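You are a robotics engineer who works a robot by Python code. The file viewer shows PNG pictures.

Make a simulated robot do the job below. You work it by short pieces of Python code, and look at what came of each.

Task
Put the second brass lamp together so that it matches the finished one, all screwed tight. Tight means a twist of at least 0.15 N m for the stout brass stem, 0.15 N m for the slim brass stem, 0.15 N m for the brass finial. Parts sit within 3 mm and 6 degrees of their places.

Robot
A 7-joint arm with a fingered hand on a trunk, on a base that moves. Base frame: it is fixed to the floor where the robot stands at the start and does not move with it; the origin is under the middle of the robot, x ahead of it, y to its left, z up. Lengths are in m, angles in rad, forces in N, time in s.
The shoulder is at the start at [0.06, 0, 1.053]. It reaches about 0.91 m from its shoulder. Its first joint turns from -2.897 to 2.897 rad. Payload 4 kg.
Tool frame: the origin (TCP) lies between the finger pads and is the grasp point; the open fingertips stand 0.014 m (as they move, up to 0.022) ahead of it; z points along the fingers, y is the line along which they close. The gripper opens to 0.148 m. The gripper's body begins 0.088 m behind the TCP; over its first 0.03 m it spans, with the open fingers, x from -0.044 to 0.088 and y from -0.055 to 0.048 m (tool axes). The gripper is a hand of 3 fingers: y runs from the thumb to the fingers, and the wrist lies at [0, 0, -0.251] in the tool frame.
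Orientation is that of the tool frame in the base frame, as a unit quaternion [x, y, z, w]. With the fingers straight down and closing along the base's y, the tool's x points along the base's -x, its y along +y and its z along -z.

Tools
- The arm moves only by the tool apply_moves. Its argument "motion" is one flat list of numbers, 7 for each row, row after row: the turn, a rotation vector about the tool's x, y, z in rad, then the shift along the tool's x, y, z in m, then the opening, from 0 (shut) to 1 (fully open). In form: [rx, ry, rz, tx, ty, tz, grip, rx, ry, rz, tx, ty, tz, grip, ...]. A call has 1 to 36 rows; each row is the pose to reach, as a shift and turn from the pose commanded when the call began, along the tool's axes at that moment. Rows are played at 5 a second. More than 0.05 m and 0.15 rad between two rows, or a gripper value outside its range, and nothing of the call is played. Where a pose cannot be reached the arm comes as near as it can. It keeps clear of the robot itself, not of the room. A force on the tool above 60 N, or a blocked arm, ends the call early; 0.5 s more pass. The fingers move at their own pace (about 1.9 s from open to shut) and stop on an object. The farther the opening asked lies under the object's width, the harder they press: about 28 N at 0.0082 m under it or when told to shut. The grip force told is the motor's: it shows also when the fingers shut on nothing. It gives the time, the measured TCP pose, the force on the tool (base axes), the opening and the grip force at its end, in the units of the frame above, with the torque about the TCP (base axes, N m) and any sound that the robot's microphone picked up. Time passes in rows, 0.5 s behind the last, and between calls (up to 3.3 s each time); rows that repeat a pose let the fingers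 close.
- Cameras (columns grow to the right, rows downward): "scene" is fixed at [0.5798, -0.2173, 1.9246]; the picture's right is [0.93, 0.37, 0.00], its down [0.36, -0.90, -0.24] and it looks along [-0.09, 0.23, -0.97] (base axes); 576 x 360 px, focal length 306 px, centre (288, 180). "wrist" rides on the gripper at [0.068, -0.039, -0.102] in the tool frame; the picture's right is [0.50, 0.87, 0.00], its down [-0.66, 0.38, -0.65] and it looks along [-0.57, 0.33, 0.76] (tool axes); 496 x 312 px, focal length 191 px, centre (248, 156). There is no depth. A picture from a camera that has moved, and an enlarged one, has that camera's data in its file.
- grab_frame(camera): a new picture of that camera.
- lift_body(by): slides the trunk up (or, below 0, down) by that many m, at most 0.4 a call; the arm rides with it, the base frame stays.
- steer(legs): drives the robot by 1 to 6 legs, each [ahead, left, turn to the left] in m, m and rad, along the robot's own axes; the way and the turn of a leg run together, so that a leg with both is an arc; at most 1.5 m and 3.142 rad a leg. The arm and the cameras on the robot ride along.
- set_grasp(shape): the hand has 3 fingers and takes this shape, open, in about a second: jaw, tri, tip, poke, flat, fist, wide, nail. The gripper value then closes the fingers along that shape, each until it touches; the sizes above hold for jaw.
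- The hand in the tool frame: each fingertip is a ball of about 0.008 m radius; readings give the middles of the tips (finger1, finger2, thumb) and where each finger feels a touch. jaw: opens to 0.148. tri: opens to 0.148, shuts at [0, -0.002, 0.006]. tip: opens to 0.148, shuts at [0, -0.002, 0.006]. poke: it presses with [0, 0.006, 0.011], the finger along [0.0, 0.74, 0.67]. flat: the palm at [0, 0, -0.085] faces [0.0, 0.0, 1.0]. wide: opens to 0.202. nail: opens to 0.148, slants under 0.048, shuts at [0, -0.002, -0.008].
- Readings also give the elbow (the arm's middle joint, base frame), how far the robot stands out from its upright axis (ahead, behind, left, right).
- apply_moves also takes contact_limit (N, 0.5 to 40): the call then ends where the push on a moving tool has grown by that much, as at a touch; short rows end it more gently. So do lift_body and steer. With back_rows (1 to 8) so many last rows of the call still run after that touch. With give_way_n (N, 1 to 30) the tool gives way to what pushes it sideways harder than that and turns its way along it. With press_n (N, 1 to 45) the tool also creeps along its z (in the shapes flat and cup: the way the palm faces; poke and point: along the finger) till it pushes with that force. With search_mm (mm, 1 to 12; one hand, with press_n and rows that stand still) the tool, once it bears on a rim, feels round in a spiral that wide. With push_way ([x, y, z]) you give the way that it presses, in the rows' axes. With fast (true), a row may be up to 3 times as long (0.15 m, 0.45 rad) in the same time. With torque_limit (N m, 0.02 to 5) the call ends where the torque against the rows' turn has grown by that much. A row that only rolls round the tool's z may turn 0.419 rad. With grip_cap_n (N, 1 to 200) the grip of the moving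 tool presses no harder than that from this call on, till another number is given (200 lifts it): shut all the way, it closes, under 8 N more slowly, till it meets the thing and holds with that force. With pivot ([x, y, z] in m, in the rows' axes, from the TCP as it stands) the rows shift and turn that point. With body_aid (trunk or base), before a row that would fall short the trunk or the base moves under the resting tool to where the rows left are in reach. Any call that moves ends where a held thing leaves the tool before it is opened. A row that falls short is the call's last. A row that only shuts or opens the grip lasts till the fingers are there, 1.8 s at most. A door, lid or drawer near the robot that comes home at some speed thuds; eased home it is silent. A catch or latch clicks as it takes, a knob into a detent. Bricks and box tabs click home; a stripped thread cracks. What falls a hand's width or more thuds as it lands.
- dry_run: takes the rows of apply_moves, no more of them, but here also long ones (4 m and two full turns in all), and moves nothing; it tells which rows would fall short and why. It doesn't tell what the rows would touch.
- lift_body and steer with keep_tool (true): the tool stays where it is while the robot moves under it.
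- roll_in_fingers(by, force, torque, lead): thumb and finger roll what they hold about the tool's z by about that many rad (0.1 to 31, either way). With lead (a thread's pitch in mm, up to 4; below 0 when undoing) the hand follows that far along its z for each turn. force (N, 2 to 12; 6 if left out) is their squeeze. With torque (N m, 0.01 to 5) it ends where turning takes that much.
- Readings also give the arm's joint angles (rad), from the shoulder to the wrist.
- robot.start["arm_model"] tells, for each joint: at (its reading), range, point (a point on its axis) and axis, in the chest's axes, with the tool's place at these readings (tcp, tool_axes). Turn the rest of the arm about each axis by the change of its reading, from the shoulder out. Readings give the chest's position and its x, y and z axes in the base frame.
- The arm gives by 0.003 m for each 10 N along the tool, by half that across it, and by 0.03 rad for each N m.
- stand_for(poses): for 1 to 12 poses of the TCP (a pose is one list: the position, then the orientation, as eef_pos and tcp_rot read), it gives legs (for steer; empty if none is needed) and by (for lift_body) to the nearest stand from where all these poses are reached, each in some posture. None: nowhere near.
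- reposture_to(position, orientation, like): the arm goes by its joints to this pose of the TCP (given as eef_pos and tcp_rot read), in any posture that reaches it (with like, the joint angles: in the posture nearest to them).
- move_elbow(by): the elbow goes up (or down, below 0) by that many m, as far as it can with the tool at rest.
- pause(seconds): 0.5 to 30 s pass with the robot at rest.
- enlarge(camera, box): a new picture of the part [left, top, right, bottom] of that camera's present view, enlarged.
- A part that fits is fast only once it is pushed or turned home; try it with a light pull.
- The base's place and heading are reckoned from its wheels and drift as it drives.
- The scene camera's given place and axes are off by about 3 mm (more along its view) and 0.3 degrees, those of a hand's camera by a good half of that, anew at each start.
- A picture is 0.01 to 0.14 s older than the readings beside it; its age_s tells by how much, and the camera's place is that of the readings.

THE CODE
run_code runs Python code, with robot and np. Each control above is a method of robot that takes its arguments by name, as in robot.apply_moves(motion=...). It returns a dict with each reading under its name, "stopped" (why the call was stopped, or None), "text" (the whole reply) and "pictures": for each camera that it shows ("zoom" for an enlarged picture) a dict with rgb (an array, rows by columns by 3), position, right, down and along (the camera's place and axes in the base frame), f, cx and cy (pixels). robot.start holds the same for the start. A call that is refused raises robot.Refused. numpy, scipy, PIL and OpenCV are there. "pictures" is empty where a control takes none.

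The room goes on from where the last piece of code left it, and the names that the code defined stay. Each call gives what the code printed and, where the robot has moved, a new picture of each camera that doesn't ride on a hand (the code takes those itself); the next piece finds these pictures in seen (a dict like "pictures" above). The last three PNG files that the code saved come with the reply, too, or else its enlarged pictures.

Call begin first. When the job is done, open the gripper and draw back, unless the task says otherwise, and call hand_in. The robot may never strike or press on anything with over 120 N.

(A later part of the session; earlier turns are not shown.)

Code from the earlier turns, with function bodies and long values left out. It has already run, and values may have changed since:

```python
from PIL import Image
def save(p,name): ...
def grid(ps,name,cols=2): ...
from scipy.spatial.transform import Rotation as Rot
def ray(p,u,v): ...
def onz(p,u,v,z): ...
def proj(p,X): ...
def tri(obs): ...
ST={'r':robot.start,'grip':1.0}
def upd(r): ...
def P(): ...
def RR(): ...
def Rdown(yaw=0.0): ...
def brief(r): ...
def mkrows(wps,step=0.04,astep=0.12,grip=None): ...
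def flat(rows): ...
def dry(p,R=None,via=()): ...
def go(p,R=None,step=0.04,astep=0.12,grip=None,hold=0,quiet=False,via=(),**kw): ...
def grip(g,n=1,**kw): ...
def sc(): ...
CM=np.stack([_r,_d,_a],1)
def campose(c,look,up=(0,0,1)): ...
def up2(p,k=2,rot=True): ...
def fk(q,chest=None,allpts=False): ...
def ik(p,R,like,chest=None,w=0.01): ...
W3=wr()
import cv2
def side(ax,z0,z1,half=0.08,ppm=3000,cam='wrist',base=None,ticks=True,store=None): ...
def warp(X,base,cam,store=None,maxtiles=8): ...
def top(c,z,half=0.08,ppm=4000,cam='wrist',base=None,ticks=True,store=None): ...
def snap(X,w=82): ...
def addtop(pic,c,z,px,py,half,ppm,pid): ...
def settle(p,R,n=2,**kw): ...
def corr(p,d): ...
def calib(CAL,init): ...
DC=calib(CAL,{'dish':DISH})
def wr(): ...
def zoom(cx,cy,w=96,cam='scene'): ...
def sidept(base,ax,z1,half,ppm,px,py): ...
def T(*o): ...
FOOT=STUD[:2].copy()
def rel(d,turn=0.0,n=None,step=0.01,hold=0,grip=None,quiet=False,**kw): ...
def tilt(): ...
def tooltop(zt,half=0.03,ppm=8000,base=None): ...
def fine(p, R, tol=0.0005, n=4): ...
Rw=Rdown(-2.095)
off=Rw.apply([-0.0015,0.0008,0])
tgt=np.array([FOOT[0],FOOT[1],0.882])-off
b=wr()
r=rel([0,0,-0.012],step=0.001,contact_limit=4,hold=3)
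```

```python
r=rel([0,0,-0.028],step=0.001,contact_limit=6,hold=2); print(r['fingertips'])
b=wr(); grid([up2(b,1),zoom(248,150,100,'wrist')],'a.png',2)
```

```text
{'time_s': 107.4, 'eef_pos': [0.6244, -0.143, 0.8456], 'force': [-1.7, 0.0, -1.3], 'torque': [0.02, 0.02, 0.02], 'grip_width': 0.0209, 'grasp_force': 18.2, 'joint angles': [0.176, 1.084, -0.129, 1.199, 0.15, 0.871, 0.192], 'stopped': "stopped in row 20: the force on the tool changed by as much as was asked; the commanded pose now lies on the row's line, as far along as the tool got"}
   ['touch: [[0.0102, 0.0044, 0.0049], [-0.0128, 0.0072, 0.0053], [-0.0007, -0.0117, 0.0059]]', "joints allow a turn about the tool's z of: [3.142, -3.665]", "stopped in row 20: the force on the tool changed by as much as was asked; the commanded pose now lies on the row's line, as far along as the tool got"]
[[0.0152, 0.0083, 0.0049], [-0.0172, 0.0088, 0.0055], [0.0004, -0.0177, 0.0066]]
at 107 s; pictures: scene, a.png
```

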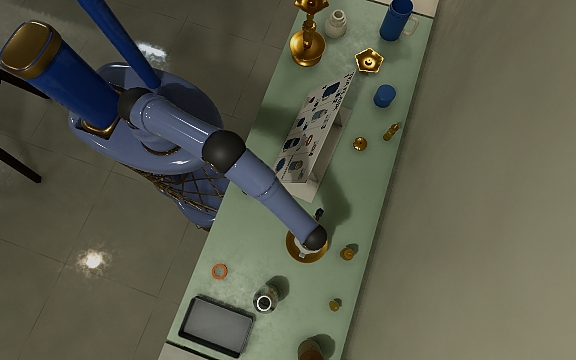

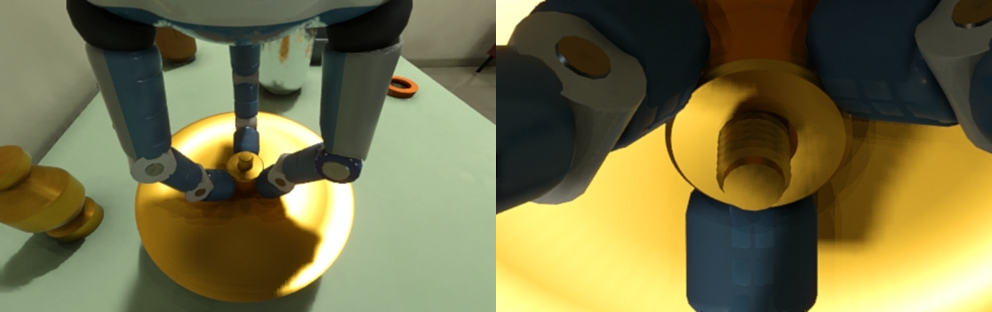

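```python
def tooltop(zt,half=0.03,ppm=8000,base=None):
    base=base or wr(); p0,R0=toolpose(base)
    A,B=np.meshgrid(np.arange(-half,half,1/ppm),np.arange(half,-half,-1/ppm))
    X=R0.apply(np.stack([A,B,np.full_like(A,zt)],-1).reshape(-1,3)).reshape(A.shape+(3,))+p0
    out=warp(X,base,'wrist'); n=out.shape[0]
    cv2.drawMarker(out,(n//2,n//2),(0,255,255),cv2.MARKER_CROSS,10,1)
    return out
CP=np.array([0.0682,-0.0394,-0.1024])
def toolpose(b):
    M=np.stack([b['right'],b['down'],b['along']],1)@Rot.from_rotvec(DC[3:6]).as_matrix().T
    R=Rot.from_matrix(M@CM.T); return np.array(b['position'])-M@DC[:3]-R.apply(CP),R
rel([0,0,-0.002],step=0.0005,contact_limit=6,hold=2)
grip(0.3,2)
rel([0,0,0.04],hold=2)
b=wr(); print(toolpose(b)[0],P(), (toolpose(b)[1].inv()*RR()).as_rotvec())
b2=robot.grab_frame(camera='wrist')['pictures']['wrist']; print(b2['position'],b['position'],RR().inv().apply(b2['position']-P()))
grid([side(FOOT,0.80,0.87,half=0.025,ppm=8000,base=b),top(FOOT,0.842,half=0.03,ppm=8000,base=b)],'a.png',2)
```

```text
{'time_s': 109.1, 'eef_pos': [0.6243, -0.1429, 0.8454], 'force': [-2.4, 1.3, 3.0], 'torque': [0.03, 0.0, 0.01], 'grip_width': 0.0204, 'grasp_force': 18.2, 'joint angles': [0.175, 1.086, -0.129, 1.199, 0.15, 0.869, 0.192], 'stopped': None}
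   ['mean force: [-1.17, 0.05, 2.56]', 'touch: [[0.0094, 0.0065, 0.0047], [-0.0133, 0.0077, 0.0047], [-0.001, -0.0121, 0.0063]]', "joints allow a turn about the tool's z of: [3.142, -3.665]"]
{'time_s': 111.5, 'eef_pos': [0.6244, -0.1427, 0.8457], 'force': [-0.6, 0.0, -0.3], 'torque': [-0.02, 0.02, 0.01], 'grip_width': 0.044, 'grasp_force': 0.1, 'joint angles': [0.175, 1.084, -0.131, 1.201, 0.15, 0.869, 0.192], 'stopped': None}
   ['mean force: [-0.45, 0.16, -0.34]', "joints allow a turn about the tool's z of: [3.142, -3.665]"]
{'time_s': 112.8, 'eef_pos': [0.6251, -0.1427, 0.8825], 'force': [-0.4, 0.4, -0.5], 'torque': [0.0, 0.01, -0.01], 'grip_width': 0.044, 'grasp_force': 0.0, 'joint angles': [0.171, 1.014, -0.136, 1.218, 0.143, 0.923, 0.195], 'stopped': None}
   ['mean force: [0.19, 0.02, 0.46]', "joints allow a turn about the tool's z of: [3.142, -3.665]"]
[ 0.62494451 -0.14344929  0.88141419] [ 0.6251 -0.1427  0.8825] [-0.00048799 -0.00014461 -0.00061318]
[ 0.6255 -0.0648  0.9839] [ 0.62399896 -0.06434145  0.98391302] [ 0.06748412 -0.03906328 -0.10134339]
at 113 s; pictures: scene, a.png
```

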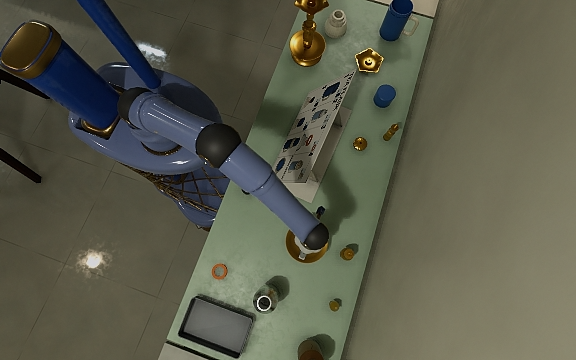

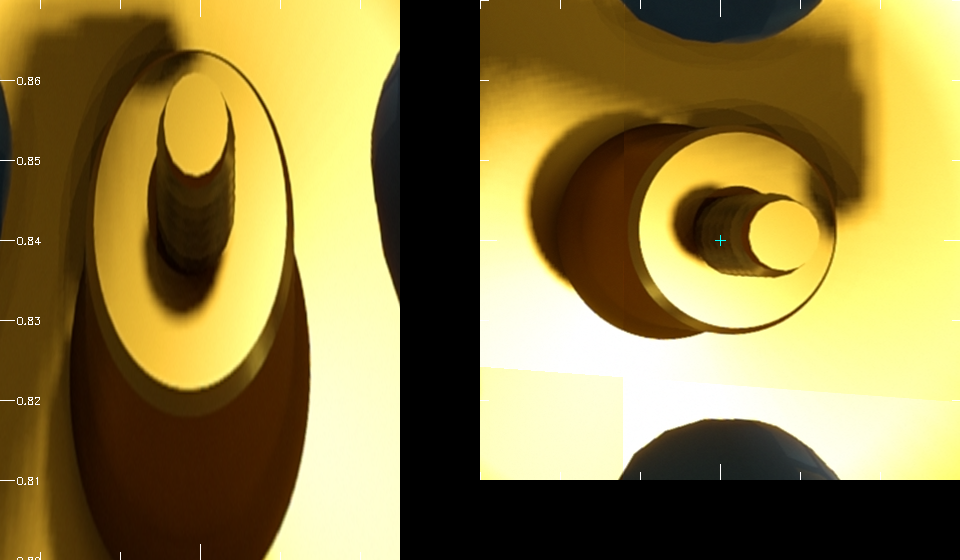

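```python
go([0.52,-0.143,1.0],Rdown(-0.524),via=[([0.62,-0.143,0.96],Rdown(-1.8))],astep=0.14,hold=1)
b=wr(); s=sc()
im=up2(b,2,False).copy()
for x in (0.8,0.825,0.85,0.875,0.9):
    pts=(proj(b,[[x,y,0.781] for y in np.arange(-0.5,0.3,0.05)])*2).astype(np.int32); cv2.polylines(im,[pts],False,(255,0,0) if x==0.85 else (255,255,0),1)
Image.fromarray(im).rotate(180).save('a.png')
grid([top([0.8,-0.2],0.781,half=0.15,ppm=2000,base=s,cam='scene'),top([0.8,-0.2],0.781,half=0.15,ppm=2000,base=b)],'b.png')
```

```text
{'time_s': 115.9, 'eef_pos': [0.5203, -0.1431, 1.0018], 'force': [0.0, -0.4, 0.0], 'torque': [0.01, -0.02, 0.04], 'grip_width': 0.044, 'grasp_force': 0.0, 'joint angles': [0.466, 0.55, 0.218, 1.693, -0.141, 0.913, -1.239], 'stopped': None}
   ["joints allow a turn about the tool's z of: [5.061, -2.443]"]
at 116 s; pictures: scene, a.png, b.png
```

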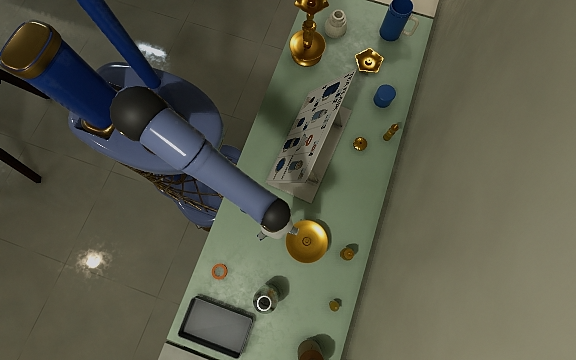

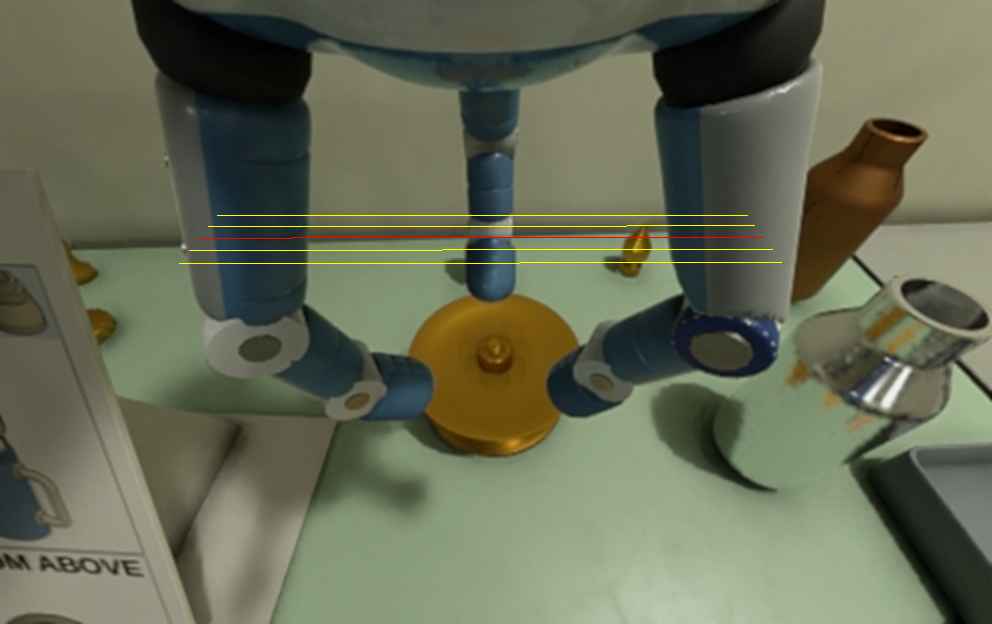

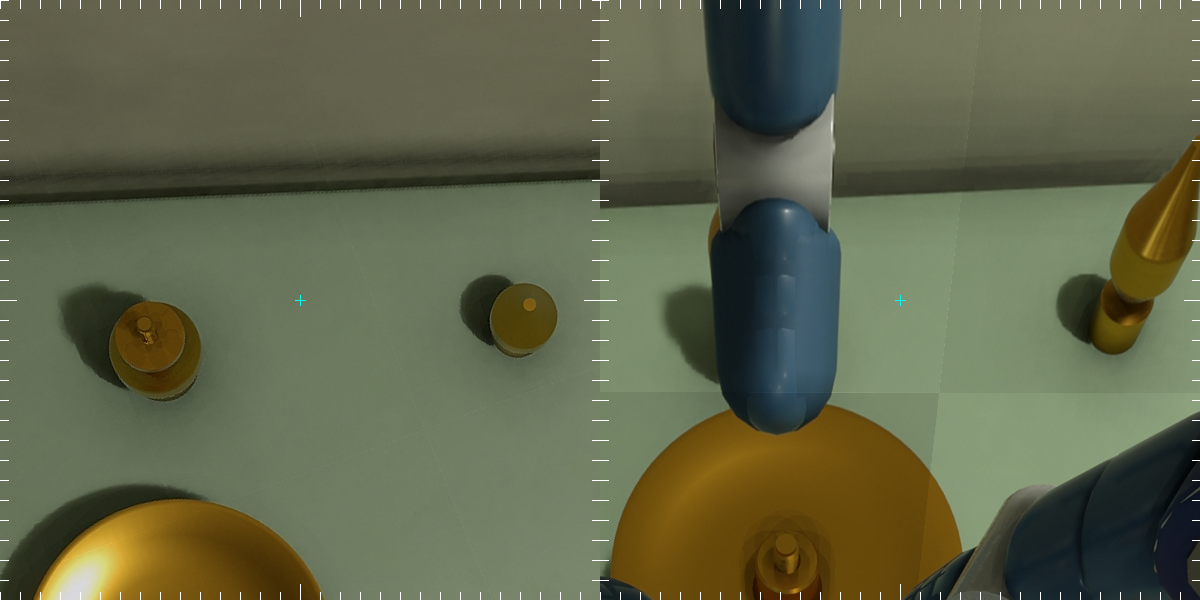

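```python
for u,v in [(900,528),(600,385),(520,340)]: print(onz(W3,496-u/2,312-v/2,0.0).round(3))
print(ST['r']['chest position'],ST['r']['trunk travel left (down, up)'])
r=upd(robot.steer(legs=[[0.13,0,0]])); brief(r); print(r['robot x, y, heading'],r['chest position'])
```

```text
[ 0.859 -0.452  0.   ]
[0.745 0.294 0.   ]
[0.711 0.754 0.   ]
[0.0008, 0.0005, 1.1532] [-0.588, 0.002]
{'time_s': 117.7, 'eef_pos': [0.6482, -0.1441, 1.0016], 'force': [0.1, -0.2, 0.0], 'torque': [-0.02, -0.01, 0.0], 'grip_width': 0.044, 'grasp_force': 0.0, 'joint angles': [0.466, 0.552, 0.218, 1.691, -0.141, 0.915, -1.237], 'stopped': None}
[0.1244, 0.0027, 0.004] [0.1283, -0.0005, 1.1533]
at 118 s; pictures: scene
```

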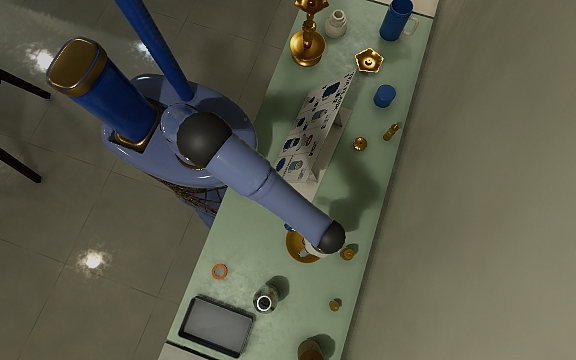

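```python
im=up2(W3,3,False).copy()
for x,c in ((0.7,(0,0,255)),(0.8,(255,255,0)),(0.9,(255,0,0)),(1.0,(0,255,0)),(1.1,(0,255,255))):
    pts=(proj(W3,[[x-0.042*y,y,0.0] for y in np.arange(-0.6,2.0,0.1)])*3).astype(np.int32); cv2.polylines(im,[pts],False,c,1)
im=np.clip(im.astype(float)*1.8,0,255).astype(np.uint8)
Image.fromarray(im).rotate(180).crop((500,300,1488,936)).save('a.png')
b=wr(); Image.fromarray(up2(b,2,True)).save('b.png')
```

```text
at 118 s; pictures: a.png, b.png
```

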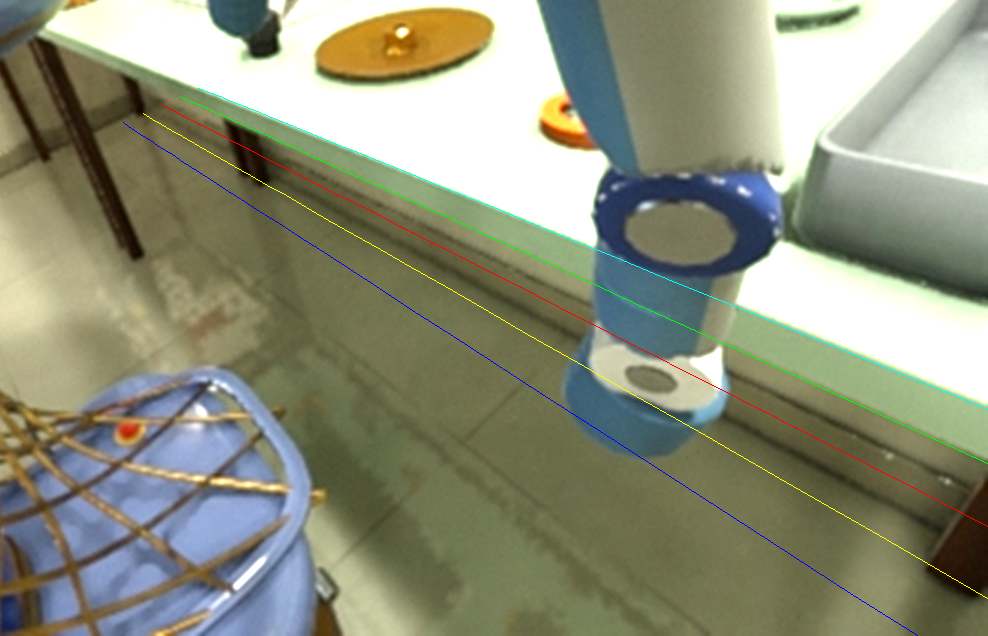

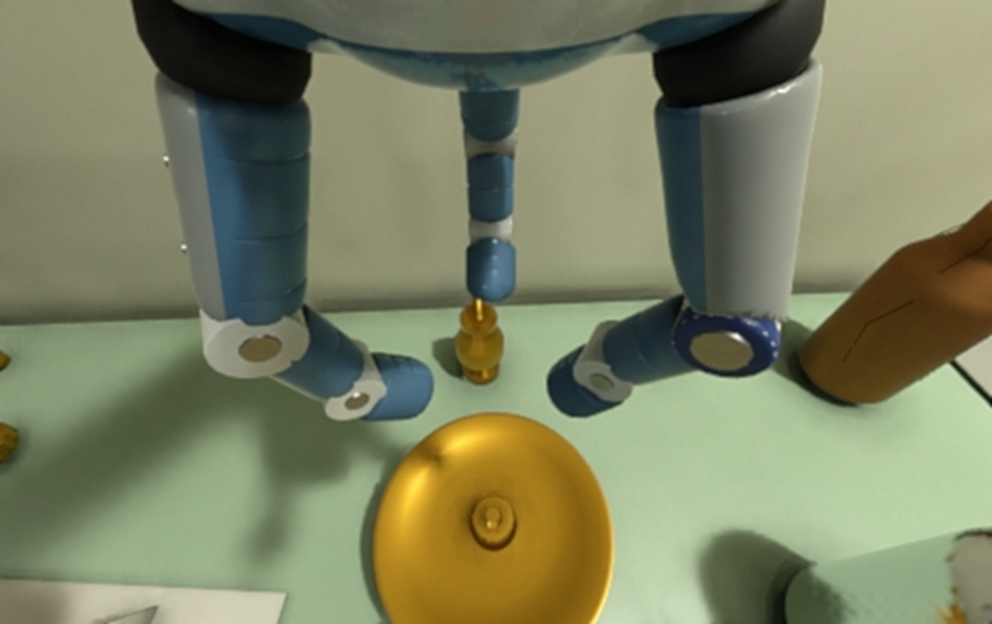

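```python
STOUT=np.array([0.768,-0.131])
ims=[];PIC=[]
for pos,yaw in (([0.70,-0.165,0.91],-0.524),([0.765,-0.06,0.91],-2.095)):
    settle(pos,Rdown(yaw),via=[([pos[0],pos[1],0.96],Rdown(yaw))])
    b=wr();PIC.append(b);ims.append(side(STOUT,0.765,0.90,half=0.035,ppm=5000,base=b)); brief(ST['r'])
# finger outline: plane of finger1 in the tool frame
p0,R0=toolpose(b); e=np.array([0.866,0.5,0]); nrm=np.array([0.5,-0.866,0])
A,B=np.meshgrid(np.arange(0,0.11,1/5000),np.arange(-0.11,0.025,1/5000))
X=R0.apply((A[...,None]*e+B[...,None]*np.array([0,0,1.])).reshape(-1,3)).reshape(A.shape+(3,))+p0
uv=proj(b,X); fo=cv2.remap(b['rgb'],(uv[...,0]-.5).astype(np.float32),(uv[...,1]-.5).astype(np.float32),cv2.INTER_CUBIC)
for k in range(0,700,50): cv2.line(fo,(k,0),(k,700),(255,255,255),1); cv2.line(fo,(0,k),(700,k),(255,0,0) if k==550 else (255,255,255),1)
grid(ims,'a.png',2); Image.fromarray(fo).save('b.png')
```

```text
{'time_s': 119.8, 'eef_pos': [0.7006, -0.1655, 0.9106], 'force': [-0.2, 0.2, -1.1], 'torque': [0.01, 0.0, 0.05], 'grip_width': 0.044, 'grasp_force': 0.1, 'joint angles': [0.435, 0.846, 0.185, 1.466, -0.183, 0.845, -1.234], 'stopped': None}
   ['mean force: [0.52, -0.07, 0.3]', "joints allow a turn about the tool's z of: [5.061, -2.269]"]
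{'time_s': 123.8, 'eef_pos': [0.7646, -0.0607, 0.9097], 'force': [0.0, 0.9, -0.2], 'torque': [-0.01, -0.01, 0.02], 'grip_width': 0.044, 'grasp_force': 0.1, 'joint angles': [0.014, 0.956, -0.159, 1.239, 0.162, 0.96, 0.328], 'stopped': None}
   ['mean force: [0.11, 0.22, -0.09]', "joints allow a turn about the tool's z of: [3.142, -3.84]"]
at 124 s; pictures: scene, a.png, b.png
```

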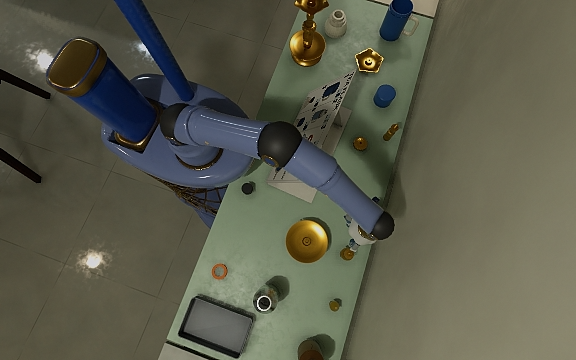

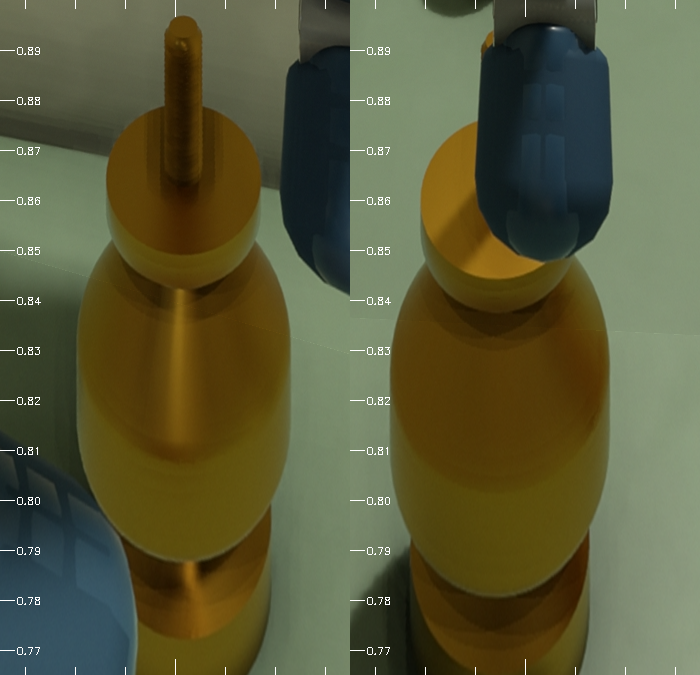

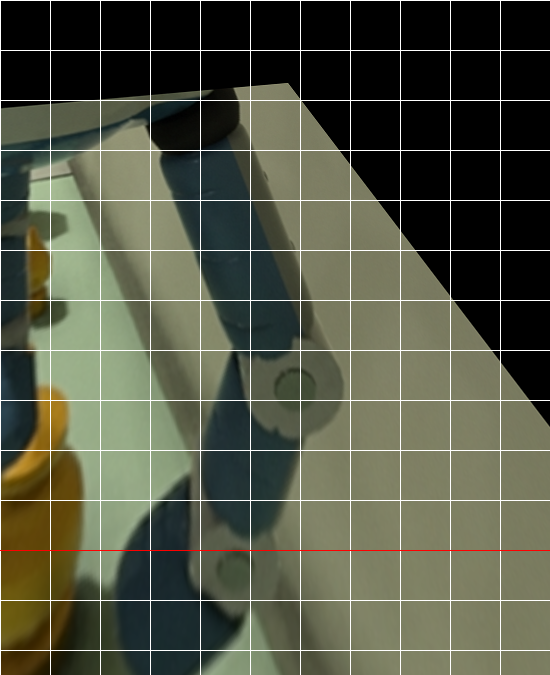

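```python
X=T(sidept(PIC[0],STOUT,0.90,.035,5000,183,180),sidept(PIC[1],STOUT,0.90,.035,5000,149,200))
STOUT=X[:2].copy()
Rw=Rdown(-2.095)
grip(0.43,2)
go([STOUT[0],STOUT[1],0.915],Rw,hold=2); fine([STOUT[0],STOUT[1],0.915],Rw)
b=wr(); grid([up2(b,1),top(STOUT,0.862,half=0.03,ppm=8000,base=b)],'a.png')
```

```text
[ 0.7732 -0.1315  0.8593] res mm [np.float64(0.1), np.float64(0.1)]
{'time_s': 124.8, 'eef_pos': [0.7647, -0.0607, 0.9094], 'force': [1.3, 0.3, 0.0], 'torque': [0.01, 0.01, 0.0], 'grip_width': 0.0636, 'grasp_force': 0.2, 'joint angles': [0.014, 0.958, -0.159, 1.237, 0.162, 0.96, 0.328], 'stopped': None}
   ['mean force: [-0.03, -0.26, -0.24]', "joints allow a turn about the tool's z of: [3.142, -3.84]"]
{'time_s': 125.7, 'eef_pos': [0.7719, -0.1322, 0.914], 'force': [-0.1, 0.0, -0.5], 'torque': [-0.01, -0.02, 0.02], 'grip_width': 0.0636, 'grasp_force': 0.0, 'joint angles': [0.136, 1.014, -0.161, 1.105, 0.152, 1.033, 0.218], 'stopped': None}
   ['mean force: [0.07, -0.42, -0.05]', "joints allow a turn about the tool's z of: [3.142, -3.665]"]
fine err mm [-1.2 -0.9 -1.1] tilt [-0.0035 -0.002  -1.    ]
at 129 s; pictures: scene, a.png
```

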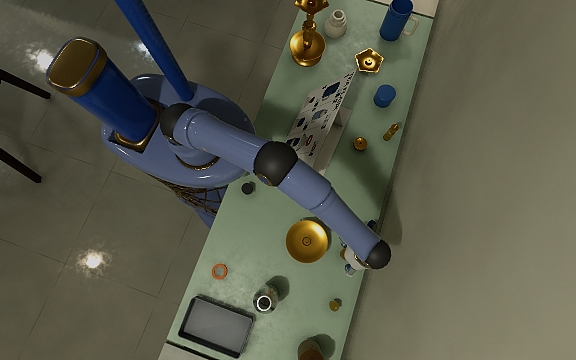

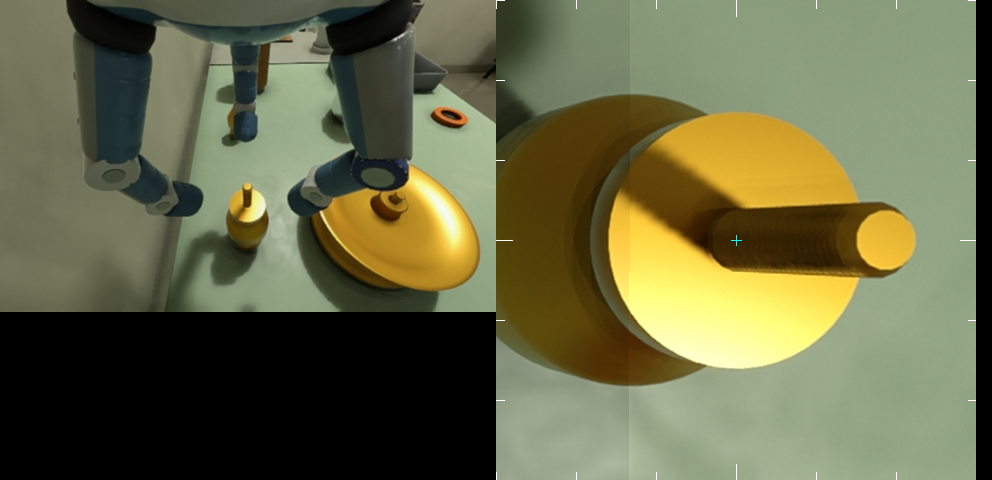

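```python
rel([-0.0003,0,0.832-P()[2]],step=0.005,contact_limit=5,hold=1)
r=grip(0.0,3,grip_cap_n=22); print(r['fingertips'])
ZG=P()[2]
r=rel([0,0,0.03],step=0.008,hold=3); print(r['fingertips'],tilt())
b=wr(); grid([up2(b,1),tooltop(0.832-0.861,base=b)],'a.png')
```

```text
{'time_s': 132.4, 'eef_pos': [0.7745, -0.1307, 0.8319], 'force': [0.2, 0.3, 0.7], 'torque': [0.01, -0.01, -0.02], 'grip_width': 0.0636, 'grasp_force': 0.2, 'joint angles': [0.147, 1.171, -0.145, 1.065, 0.166, 0.918, 0.22], 'stopped': None}
   ["joints allow a turn about the tool's z of: [3.142, -3.665]"]
{'time_s': 134.8, 'eef_pos': [0.7745, -0.1306, 0.8316], 'force': [-0.7, 0.9, 0.1], 'torque': [0.04, 0.02, 0.04], 'grip_width': 0.0403, 'grasp_force': 22.2, 'joint angles': [0.147, 1.171, -0.143, 1.066, 0.166, 0.916, 0.22], 'stopped': None}
   ['mean force: [-0.21, 0.26, 0.14]', 'touch: [[0.0183, 0.0108, 0.005], [-0.0191, 0.01, 0.0047], [-0.0001, -0.0241, 0.0048]]', "joints allow a turn about the tool's z of: [3.142, -3.665]"]
[[0.0218, 0.0132, 0.0041], [-0.0229, 0.0128, 0.0043], [0.0004, -0.0283, 0.0049]]
{'time_s': 136.3, 'eef_pos': [0.7736, -0.1304, 0.8616], 'force': [0.3, -0.3, -6.7], 'torque': [0.02, -0.01, -0.03], 'grip_width': 0.0405, 'grasp_force': 21.9, 'joint angles': [0.141, 1.108, -0.148, 1.089, 0.161, 0.955, 0.223], 'stopped': None}
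   ['mean force: [-0.28, -0.09, -6.79]', 'touch: [[0.018, 0.0106, 0.0046], [-0.0188, 0.0097, 0.0059], [-0.0002, -0.0231, 0.0048]]', "joints allow a turn about the tool's z of: [3.142, -3.665]"]
[[0.0218, 0.0132, 0.0041], [-0.0218, 0.0136, 0.004], [0.0004, -0.0283, 0.0049]] [-0.0035 -0.002  -1.    ]
at 136 s; pictures: scene, a.png
```

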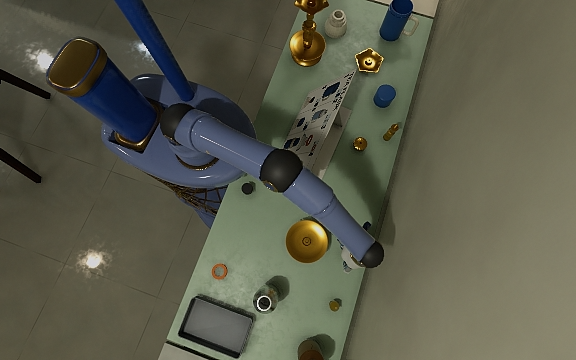

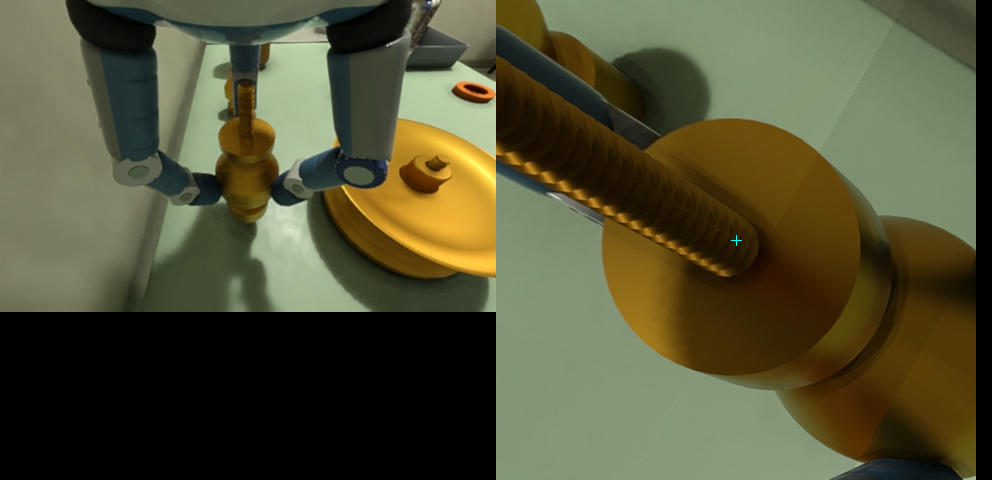

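```python
def toolside(z0,z1,half=0.03,ppm=6000,base=None):
    """plane through the tool axis that faces the camera; picture down = tool +z"""
    base=base or wr(); p0,R0=toolpose(base); h=np.array([-0.5,-0.866,0])
    A,B=np.meshgrid(np.arange(-half,half,1/ppm),np.arange(z0,z1,1/ppm))
    X=R0.apply((A[...,None]*h+B[...,None]*np.array([0,0,1.])).reshape(-1,3)).reshape(A.shape+(3,))+p0
    out=warp(X,base,'wrist'); n=out.shape[1]
    for z in np.arange(np.ceil(z0*100)/100,z1,0.01):
        y=int(round((z-z0)*ppm)); cv2.line(out,(0,y),(14,y),(255,255,255),1); cv2.putText(out,'%.2f'%z,(16,y+4),0,0.35,(255,255,255),1); cv2.drawMarker(out,(n//2,y),(0,255,255),cv2.MARKER_CROSS,6,1)
    return out
go([0.773,-0.131,0.94],Rw,step=0.02,quiet=True)
ims=[toolside(-0.07,0.09,ppm=4500)];PIC=[]
for pos,yaw in (([0.675,-0.135,0.94],-2.095),([0.63,-0.09,0.94],-0.524)):
    go(pos,Rdown(yaw),step=0.02,hold=3,quiet=True); rel([0,0,0],hold=2,quiet=True)
    b=wr();PIC.append(b);ims.append(side(FOOT,0.81,0.88,half=0.025,ppm=8000,base=b)); brief(ST['r'])
grid(ims,'a.png',3)
```

```text
{'time_s': 140.0, 'eef_pos': [0.6754, -0.1347, 0.9381], 'force': [-0.4, 0.0, -7.2], 'torque': [0.01, -0.03, -0.01], 'grip_width': 0.0405, 'grasp_force': 21.5, 'joint angles': [0.154, 0.712, -0.161, 1.623, 0.143, 0.817, 0.15], 'stopped': None}
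   ['mean force: [-0.07, 0.57, -6.84]', 'touch: [[0.0179, 0.0103, 0.0051], [-0.0196, 0.0104, 0.0053], [0.0001, -0.0232, 0.0053]]', "joints allow a turn about the tool's z of: [3.491, -4.014]"]
{'time_s': 144.2, 'eef_pos': [0.6305, -0.0909, 0.9413], 'force': [-0.5, 0.6, -6.9], 'torque': [0.0, -0.01, 0.03], 'grip_width': 0.0404, 'grasp_force': 21.9, 'joint angles': [0.382, 0.588, 0.225, 1.859, -0.187, 0.712, -1.096], 'stopped': None}
   ['mean force: [-0.06, 0.16, -6.74]', 'touch: [[0.018, 0.0103, 0.0042], [-0.0197, 0.0099, 0.0046], [0.0002, -0.0232, 0.0052]]', "joints allow a turn about the tool's z of: [5.061, -2.618]"]
at 144 s; pictures: scene, a.png
```

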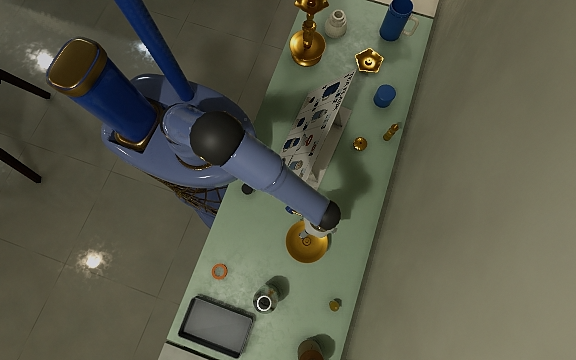

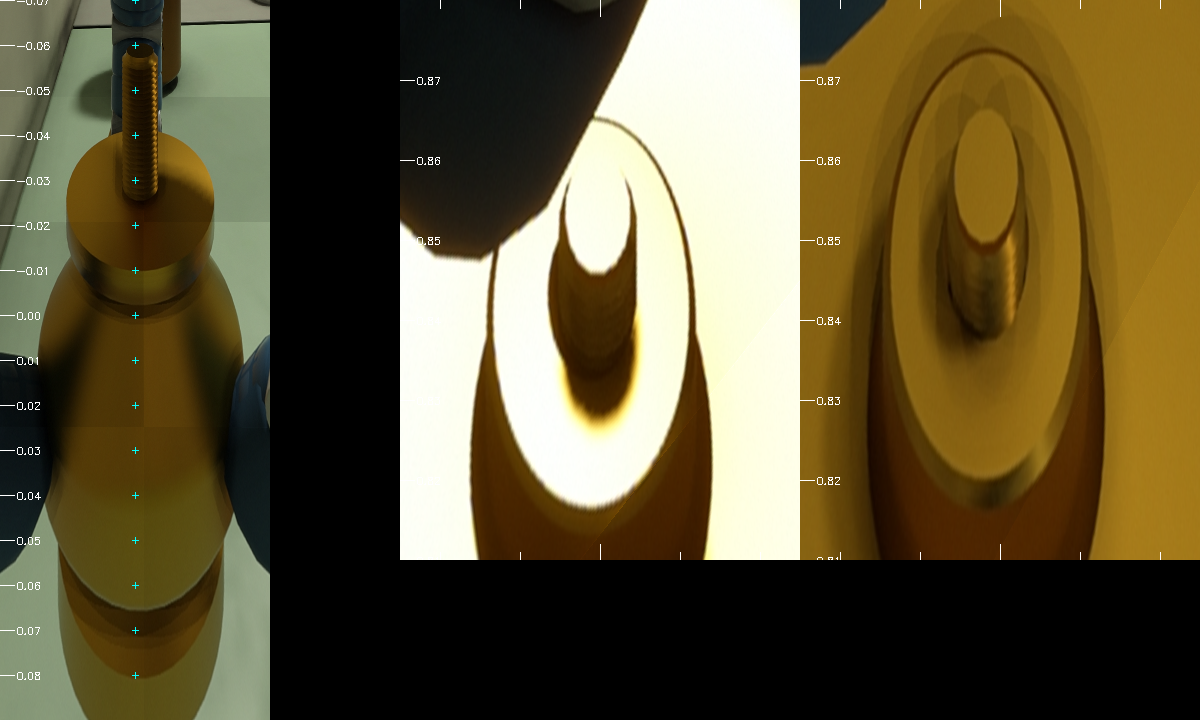

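```python
X=T(sidept(PIC[0],FOOT,0.88,.025,8000,198,208),sidept(PIC[1],FOOT,0.88,.025,8000,186,175))
FOOT=X[:2].copy()
def avgpose(n=4):
    ps=[]
    for i in range(n):
        upd(robot.apply_moves(motion=[0,0,0,0,0,0,ST['grip']])); ps.append(P())
    return np.array(ps)
Rs=Rdown(0.4); offt=np.array([-0.0006,-0.001,0])
tgt=np.array([FOOT[0],FOOT[1],0.915])-Rs.apply(offt)
go([tgt[0],tgt[1],0.94],Rs,step=0.02,hold=1,quiet=True); go(tgt,Rs,hold=3)
ps=avgpose(); print(((ps-tgt)*1000).round(1),tilt())
```

```text
[ 0.6255 -0.1429  0.8576] res mm [np.float64(0.1), np.float64(0.1)]
{'time_s': 147.1, 'eef_pos': [0.6232, -0.1425, 0.9154], 'force': [-0.5, 0.6, -7.1], 'torque': [0.0, -0.01, 0.01], 'grip_width': 0.0403, 'grasp_force': 22.1, 'joint angles': [0.637, 0.689, 0.419, 1.834, -0.41, 0.707, -1.96], 'stopped': None}
   ['mean force: [0.37, 0.18, -7.38]', 'touch: [[0.018, 0.0101, 0.0054], [-0.0182, 0.01, 0.0057], [-0.0002, -0.0227, 0.0047]]', "joints allow a turn about the tool's z of: [6.109, -1.571]"]
[[-1.3 -0.3  0.6]
 [-1.3 -0.3  0.7]
 [-1.3 -0.3  0.7]
 [-1.3 -0.3  0.7]] [-3.9e-03 -8.0e-04 -1.0e+00]
at 149 s; pictures: scene
```

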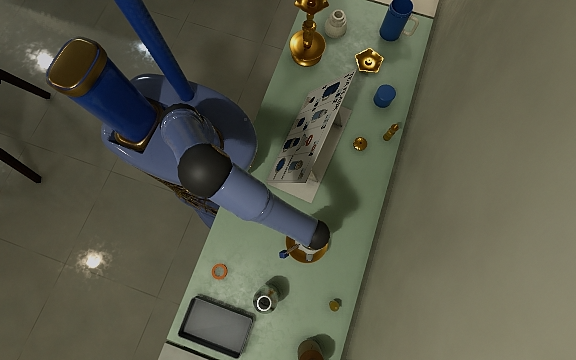

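```python
FOOT=np.array([0.6256,-0.1436])
rel([0.001,-0.0003,-0.004],hold=1)
r=rel([0,0,-0.016],step=0.0008,contact_limit=4,hold=2)
r=upd(robot.pause(seconds=0.6)); brief(r)
b=wr(); grid([up2(b,1),toolside(0.03,0.13,ppm=4500,base=b)],'a.png')
```

```text
{'time_s': 149.2, 'eef_pos': [0.6237, -0.1434, 0.9107], 'force': [-0.7, 0.1, -7.3], 'torque': [0.03, 0.02, 0.01], 'grip_width': 0.0396, 'grasp_force': 21.4, 'joint angles': [0.634, 0.702, 0.414, 1.831, -0.415, 0.698, -1.957], 'stopped': None}
   ['touch: [[0.0178, 0.0103, 0.0061], [-0.0196, 0.0101, 0.0052], [-0.0001, -0.023, 0.0044]]', "joints allow a turn about the tool's z of: [6.109, -1.571]"]
{'time_s': 151.6, 'eef_pos': [0.6242, -0.1415, 0.9043], 'force': [-2.1, 0.8, -6.9], 'torque': [-0.03, 0.05, 0.02], 'grip_width': 0.0395, 'grasp_force': 21.8, 'joint angles': [0.625, 0.716, 0.405, 1.831, -0.422, 0.688, -1.95], 'stopped': "stopped in row 10: the force on the tool changed by as much as was asked; the commanded pose now lies on the row's line, as far along as the tool got"}
   ['touch: [[0.018, 0.0098, 0.0059], [-0.0184, 0.0095, 0.0055], [0.0001, -0.0236, 0.0049]]', "joints allow a turn about the tool's z of: [6.109, -1.571]", "stopped in row 10: the force on the tool changed by as much as was asked; the commanded pose now lies on the row's line, as far along as the tool got"]
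{'time_s': 152.2, 'eef_pos': [0.6242, -0.1414, 0.9043], 'force': [-2.1, 2.3, -7.3], 'torque': [-0.03, 0.04, -0.02], 'grip_width': 0.0395, 'grasp_force': 22.5, 'joint angles': [0.625, 0.716, 0.405, 1.831, -0.422, 0.688, -1.948], 'stopped': None}
   ['mean force: [-1.29, 1.98, -6.72]', 'touch: [[0.0183, 0.0103, 0.006], [-0.0182, 0.0101, 0.0047], [-0.0001, -0.023, 0.0053]]']
at 152 s; pictures: scene, a.png
```

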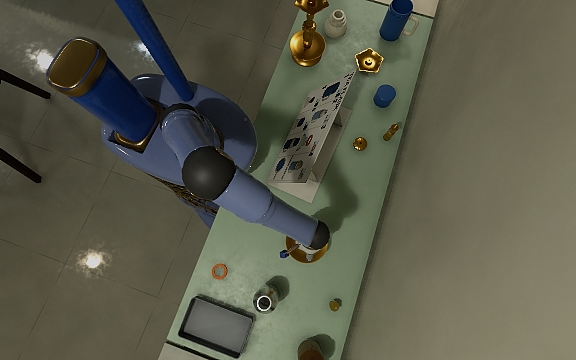

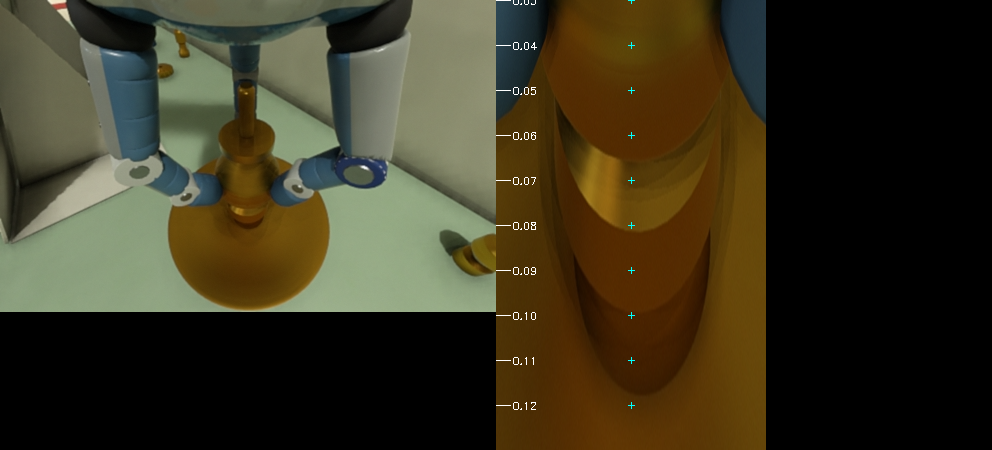

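```python
rel([-0.0004,0.0006,0],hold=3)
r=rel([0,0,-0.008],step=0.0005,contact_limit=7,hold=2)
r=upd(robot.pause(seconds=0.6)); brief(r); print(r['fingertips'])
```

```text
{'time_s': 153.1, 'eef_pos': [0.6242, -0.1414, 0.9043], 'force': [-1.0, 2.8, -6.8], 'torque': [-0.01, 0.04, 0.0], 'grip_width': 0.0395, 'grasp_force': 22.5, 'joint angles': [0.625, 0.716, 0.405, 1.831, -0.422, 0.686, -1.948], 'stopped': None}
   ['mean force: [-1.38, 2.4, -6.58]', 'touch: [[0.0171, 0.0103, 0.0062], [-0.0186, 0.0104, 0.005], [-0.0005, -0.0234, 0.0048]]', "joints allow a turn about the tool's z of: [6.109, -1.571]"]
{'time_s': 155.3, 'eef_pos': [0.6242, -0.1413, 0.9042], 'force': [-0.8, 0.1, -4.8], 'torque': [-0.04, 0.08, -0.03], 'grip_width': 0.0395, 'grasp_force': 21.6, 'joint angles': [0.623, 0.716, 0.405, 1.831, -0.424, 0.686, -1.946], 'stopped': "stopped in row 8: the force on the tool changed by as much as was asked; the commanded pose now lies on the row's line, as far along as the tool got"}
   ['touch: [[0.0181, 0.0098, 0.0066], [-0.0188, 0.0098, 0.0043], [0.0001, -0.0227, 0.0041]]', "joints allow a turn about the tool's z of: [6.109, -1.571]", "stopped in row 8: the force on the tool changed by as much as was asked; the commanded pose now lies on the row's line, as far along as the tool got"]
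{'time_s': 155.9, 'eef_pos': [0.6242, -0.1414, 0.9042], 'force': [-1.4, 0.6, -3.7], 'torque': [-0.01, 0.05, -0.02], 'grip_width': 0.0395, 'grasp_force': 21.9, 'joint angles': [0.623, 0.716, 0.405, 1.831, -0.424, 0.686, -1.946], 'stopped': None}
   ['mean force: [-1.43, 0.48, -4.81]', 'touch: [[0.0184, 0.0097, 0.0062], [-0.0189, 0.0102, 0.0049], [0.0003, -0.0232, 0.0047]]']
[[0.0218, 0.0138, 0.0058], [-0.0232, 0.0129, 0.0047], [0.0004, -0.0283, 0.0049]]
at 156 s; pictures: scene
```

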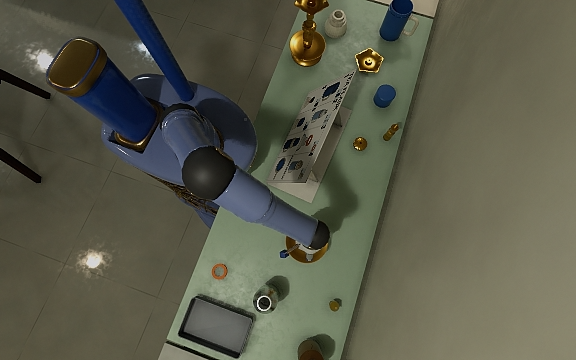

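```python
def turn(a,per=0.14,piv=None,hold=0,quiet=False,dz=0.0,**kw):
    n=int(np.ceil(abs(a)/per)); rows=[[0,0,a*i/n,0,0,dz*i/n,ST['grip']] for i in range(1,n+1)]; rows+=[rows[-1]]*hold
    if piv is not None: kw['pivot']=[float(x) for x in piv]
    R0=RR(); r=upd(robot.apply_moves(motion=flat(rows),**kw))
    if not quiet or r['stopped']: brief(r)
    return r
def yaw(): 
    x=RR().as_matrix()[:,0]; return np.arctan2(-x[1],-x[0])
r=turn(2.2,piv=offt,press_n=3,torque_limit=0.2); print(yaw(),r['fingertips'])
r=turn(2.2,piv=offt,press_n=3,torque_limit=0.2); print(yaw(),r['fingertips'])
r=upd(robot.pause(seconds=0.6)); brief(r)
b=wr(); grid([up2(b,1),toolside(-0.07,0.13,ppm=3500,base=b)],'a.png')
```

```text
{'time_s': 159.6, 'eef_pos': [0.6271, -0.1423, 0.9032], 'force': [-0.6, -0.7, -4.9], 'torque': [0.08, 0.0, 0.03], 'grip_width': 0.0402, 'grasp_force': 22.0, 'joint angles': [0.213, 0.681, -0.127, 1.826, 0.131, 0.641, -0.187], 'stopped': None}
   ['touch: [[0.0177, 0.0101, 0.0065], [-0.0188, 0.0099, 0.0053], [-0.0001, -0.0231, 0.005]]', "joints allow a turn about the tool's z of: [3.84, -3.665]"]
-1.8017926003764557 [[0.0224, 0.0125, 0.0059], [-0.0232, 0.0129, 0.0047], [0.0004, -0.0283, 0.0049]]
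{'time_s': 163.2, 'eef_pos': [0.6248, -0.1445, 0.9025], 'force': [-3.7, -0.9, -2.9], 'torque': [-0.05, -0.01, 0.03], 'grip_width': 0.0402, 'grasp_force': 22.1, 'joint angles': [-0.164, 0.785, -0.637, 1.831, 0.663, 0.75, 1.593], 'stopped': None}
   ['touch: [[0.0182, 0.0097, 0.0058], [-0.0184, 0.011, 0.0049], [-0.0005, -0.0237, 0.0043]]', "joints allow a turn about the tool's z of: [1.745, -5.934]"]
2.279569421751324 [[0.0224, 0.0125, 0.0059], [-0.0223, 0.0125, 0.0059], [0.0004, -0.0283, 0.0049]]
{'time_s': 163.8, 'eef_pos': [0.6249, -0.1445, 0.9025], 'force': [-3.3, -1.3, -1.7], 'torque': [-0.04, -0.01, 0.05], 'grip_width': 0.0401, 'grasp_force': 21.4, 'joint angles': [-0.164, 0.785, -0.637, 1.829, 0.663, 0.75, 1.595], 'stopped': None}
   ['mean force: [-4.22, -1.36, -2.1]', 'touch: [[0.0171, 0.0096, 0.0055], [-0.0189, 0.0102, 0.0043], [-0.0002, -0.0231, 0.0043]]']
at 164 s; pictures: scene, a.png
```

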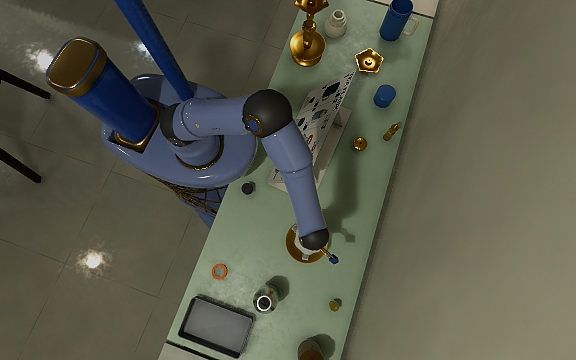

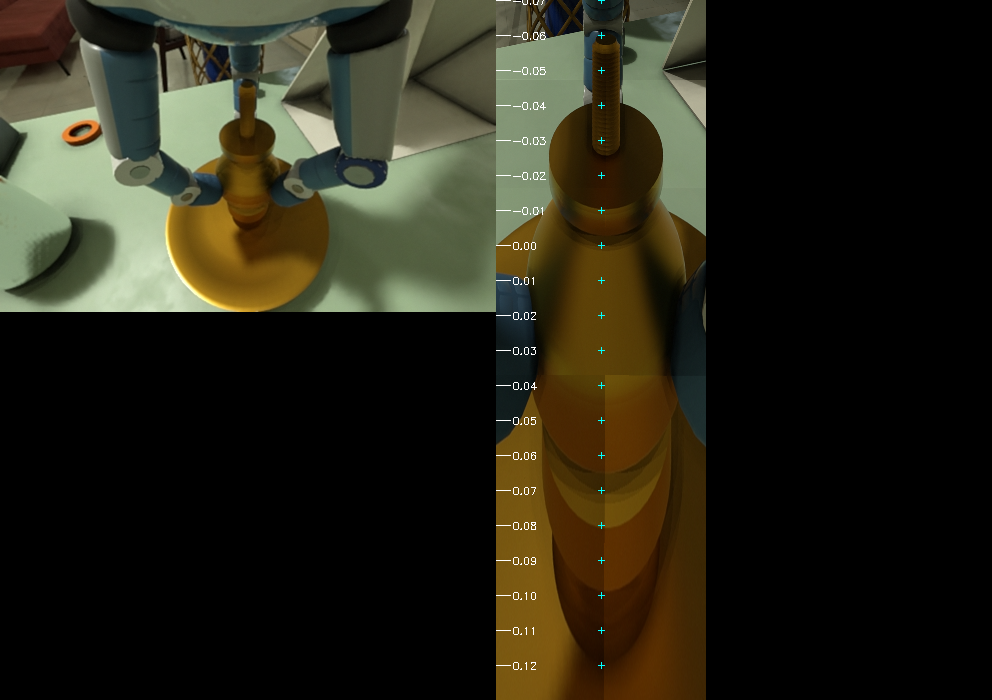

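```python
rel([-0.0009,-0.0003,0],hold=3)
for i in range(3):
    r=rel([0,0,0.001],hold=3,quiet=True); print(r['eef_pos'],r['mean force'])
r=rel([0,0,-0.002],hold=3,quiet=True); print(r['eef_pos'],r['mean force'])
```

```text
{'time_s': 164.7, 'eef_pos': [0.6247, -0.1445, 0.9025], 'force': [-0.7, -2.6, -1.7], 'torque': [-0.03, -0.03, -0.04], 'grip_width': 0.0401, 'grasp_force': 22.2, 'joint angles': [-0.164, 0.784, -0.637, 1.834, 0.665, 0.747, 1.592], 'stopped': None}
   ['mean force: [-0.93, -2.48, -2.35]', 'touch: [[0.0186, 0.0088, 0.0055], [-0.019, 0.01, 0.0049], [-0.0001, -0.023, 0.0051]]', "joints allow a turn about the tool's z of: [1.745, -5.934]"]
[0.6247, -0.1445, 0.9026] [-0.1, -3.15, -5.08]
[0.6247, -0.1446, 0.9028] [-0.75, -1.66, -7.86]
[0.6247, -0.1447, 0.903] [-1.71, -0.18, -11.27]
[0.6247, -0.1447, 0.9028] [-1.85, 0.36, -6.69]
at 168 s; pictures: scene
```

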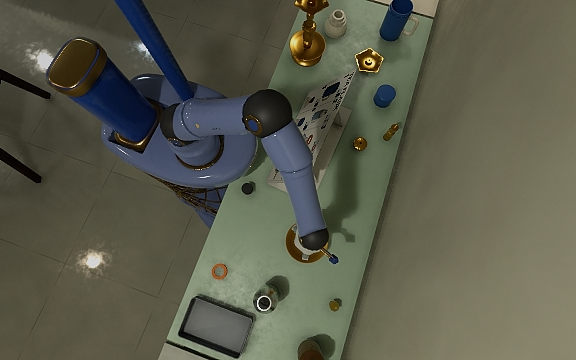

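```python
AX=np.array([0.6253,-0.1428])
def mf(r): return r.get('mean force')
def stroke(zt,gopen,y0=0.5,a=4.6,cap=22,press=3,tl=0.12,per=0.16,back=0.3):
    # open, roll back to yaw y0 centred on AX at height zt, close, turn
    ST['grip']=gopen; r=upd(robot.apply_moves(motion=flat([[0,0,0,0,0,0,gopen]]*2)))
    cur=yaw(); 
    while cur>y0+0.3: cur-=2*np.pi
    rel([AX[0]-P()[0],AX[1]-P()[1],zt-P()[2]],quiet=True)
    r=turn(-(y0-cur),per=back,quiet=True,hold=1)
    go([AX[0],AX[1],zt],Rdown(y0),hold=2,quiet=True)
    ST['grip']=0.0; r=upd(robot.apply_moves(motion=flat([[0,0,0,0,0,0,0]]*3),grip_cap_n=cap))
    z0=P()[2]; f0=mf(r); p0=P()
    r=turn(a,per=per,press_n=press,torque_limit=tl,quiet=True)
    print('start',p0,f0,'end',r['eef_pos'],'F',r['force'],'T',r['torque'],'yaw %.2f'%yaw(),'w',r['grip_width'],'q',r['joint angles'])
    return r
r=stroke(0.9025,0.43)
r=stroke(P()[2],0.43) if not r['stopped'] else r
b=wr(); grid([up2(b,1),toolside(-0.07,0.13,ppm=3500,base=b)],'a.png')
```

```text
start [ 0.6257 -0.1427  0.9004] [-0.04, -0.21, 0.2] end [0.6249, -0.1437, 0.8998] F [-1.4, -1.5, 3.2] T [-0.06, 0.02, 0.02] yaw 2.18 w 0.0387 q [-0.168, 0.792, -0.637, 1.831, 0.679, 0.745, 1.688]
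start [ 0.6252 -0.1432  0.8991] [0.36, -0.88, 0.14] end [0.626, -0.1426, 0.8975] F [0.6, 0.5, 3.2] T [-0.04, 0.06, -0.01] yaw 2.18 w 0.0387 q [-0.154, 0.791, -0.62, 1.831, 0.668, 0.737, 1.691]
at 198 s; pictures: scene, a.png
```

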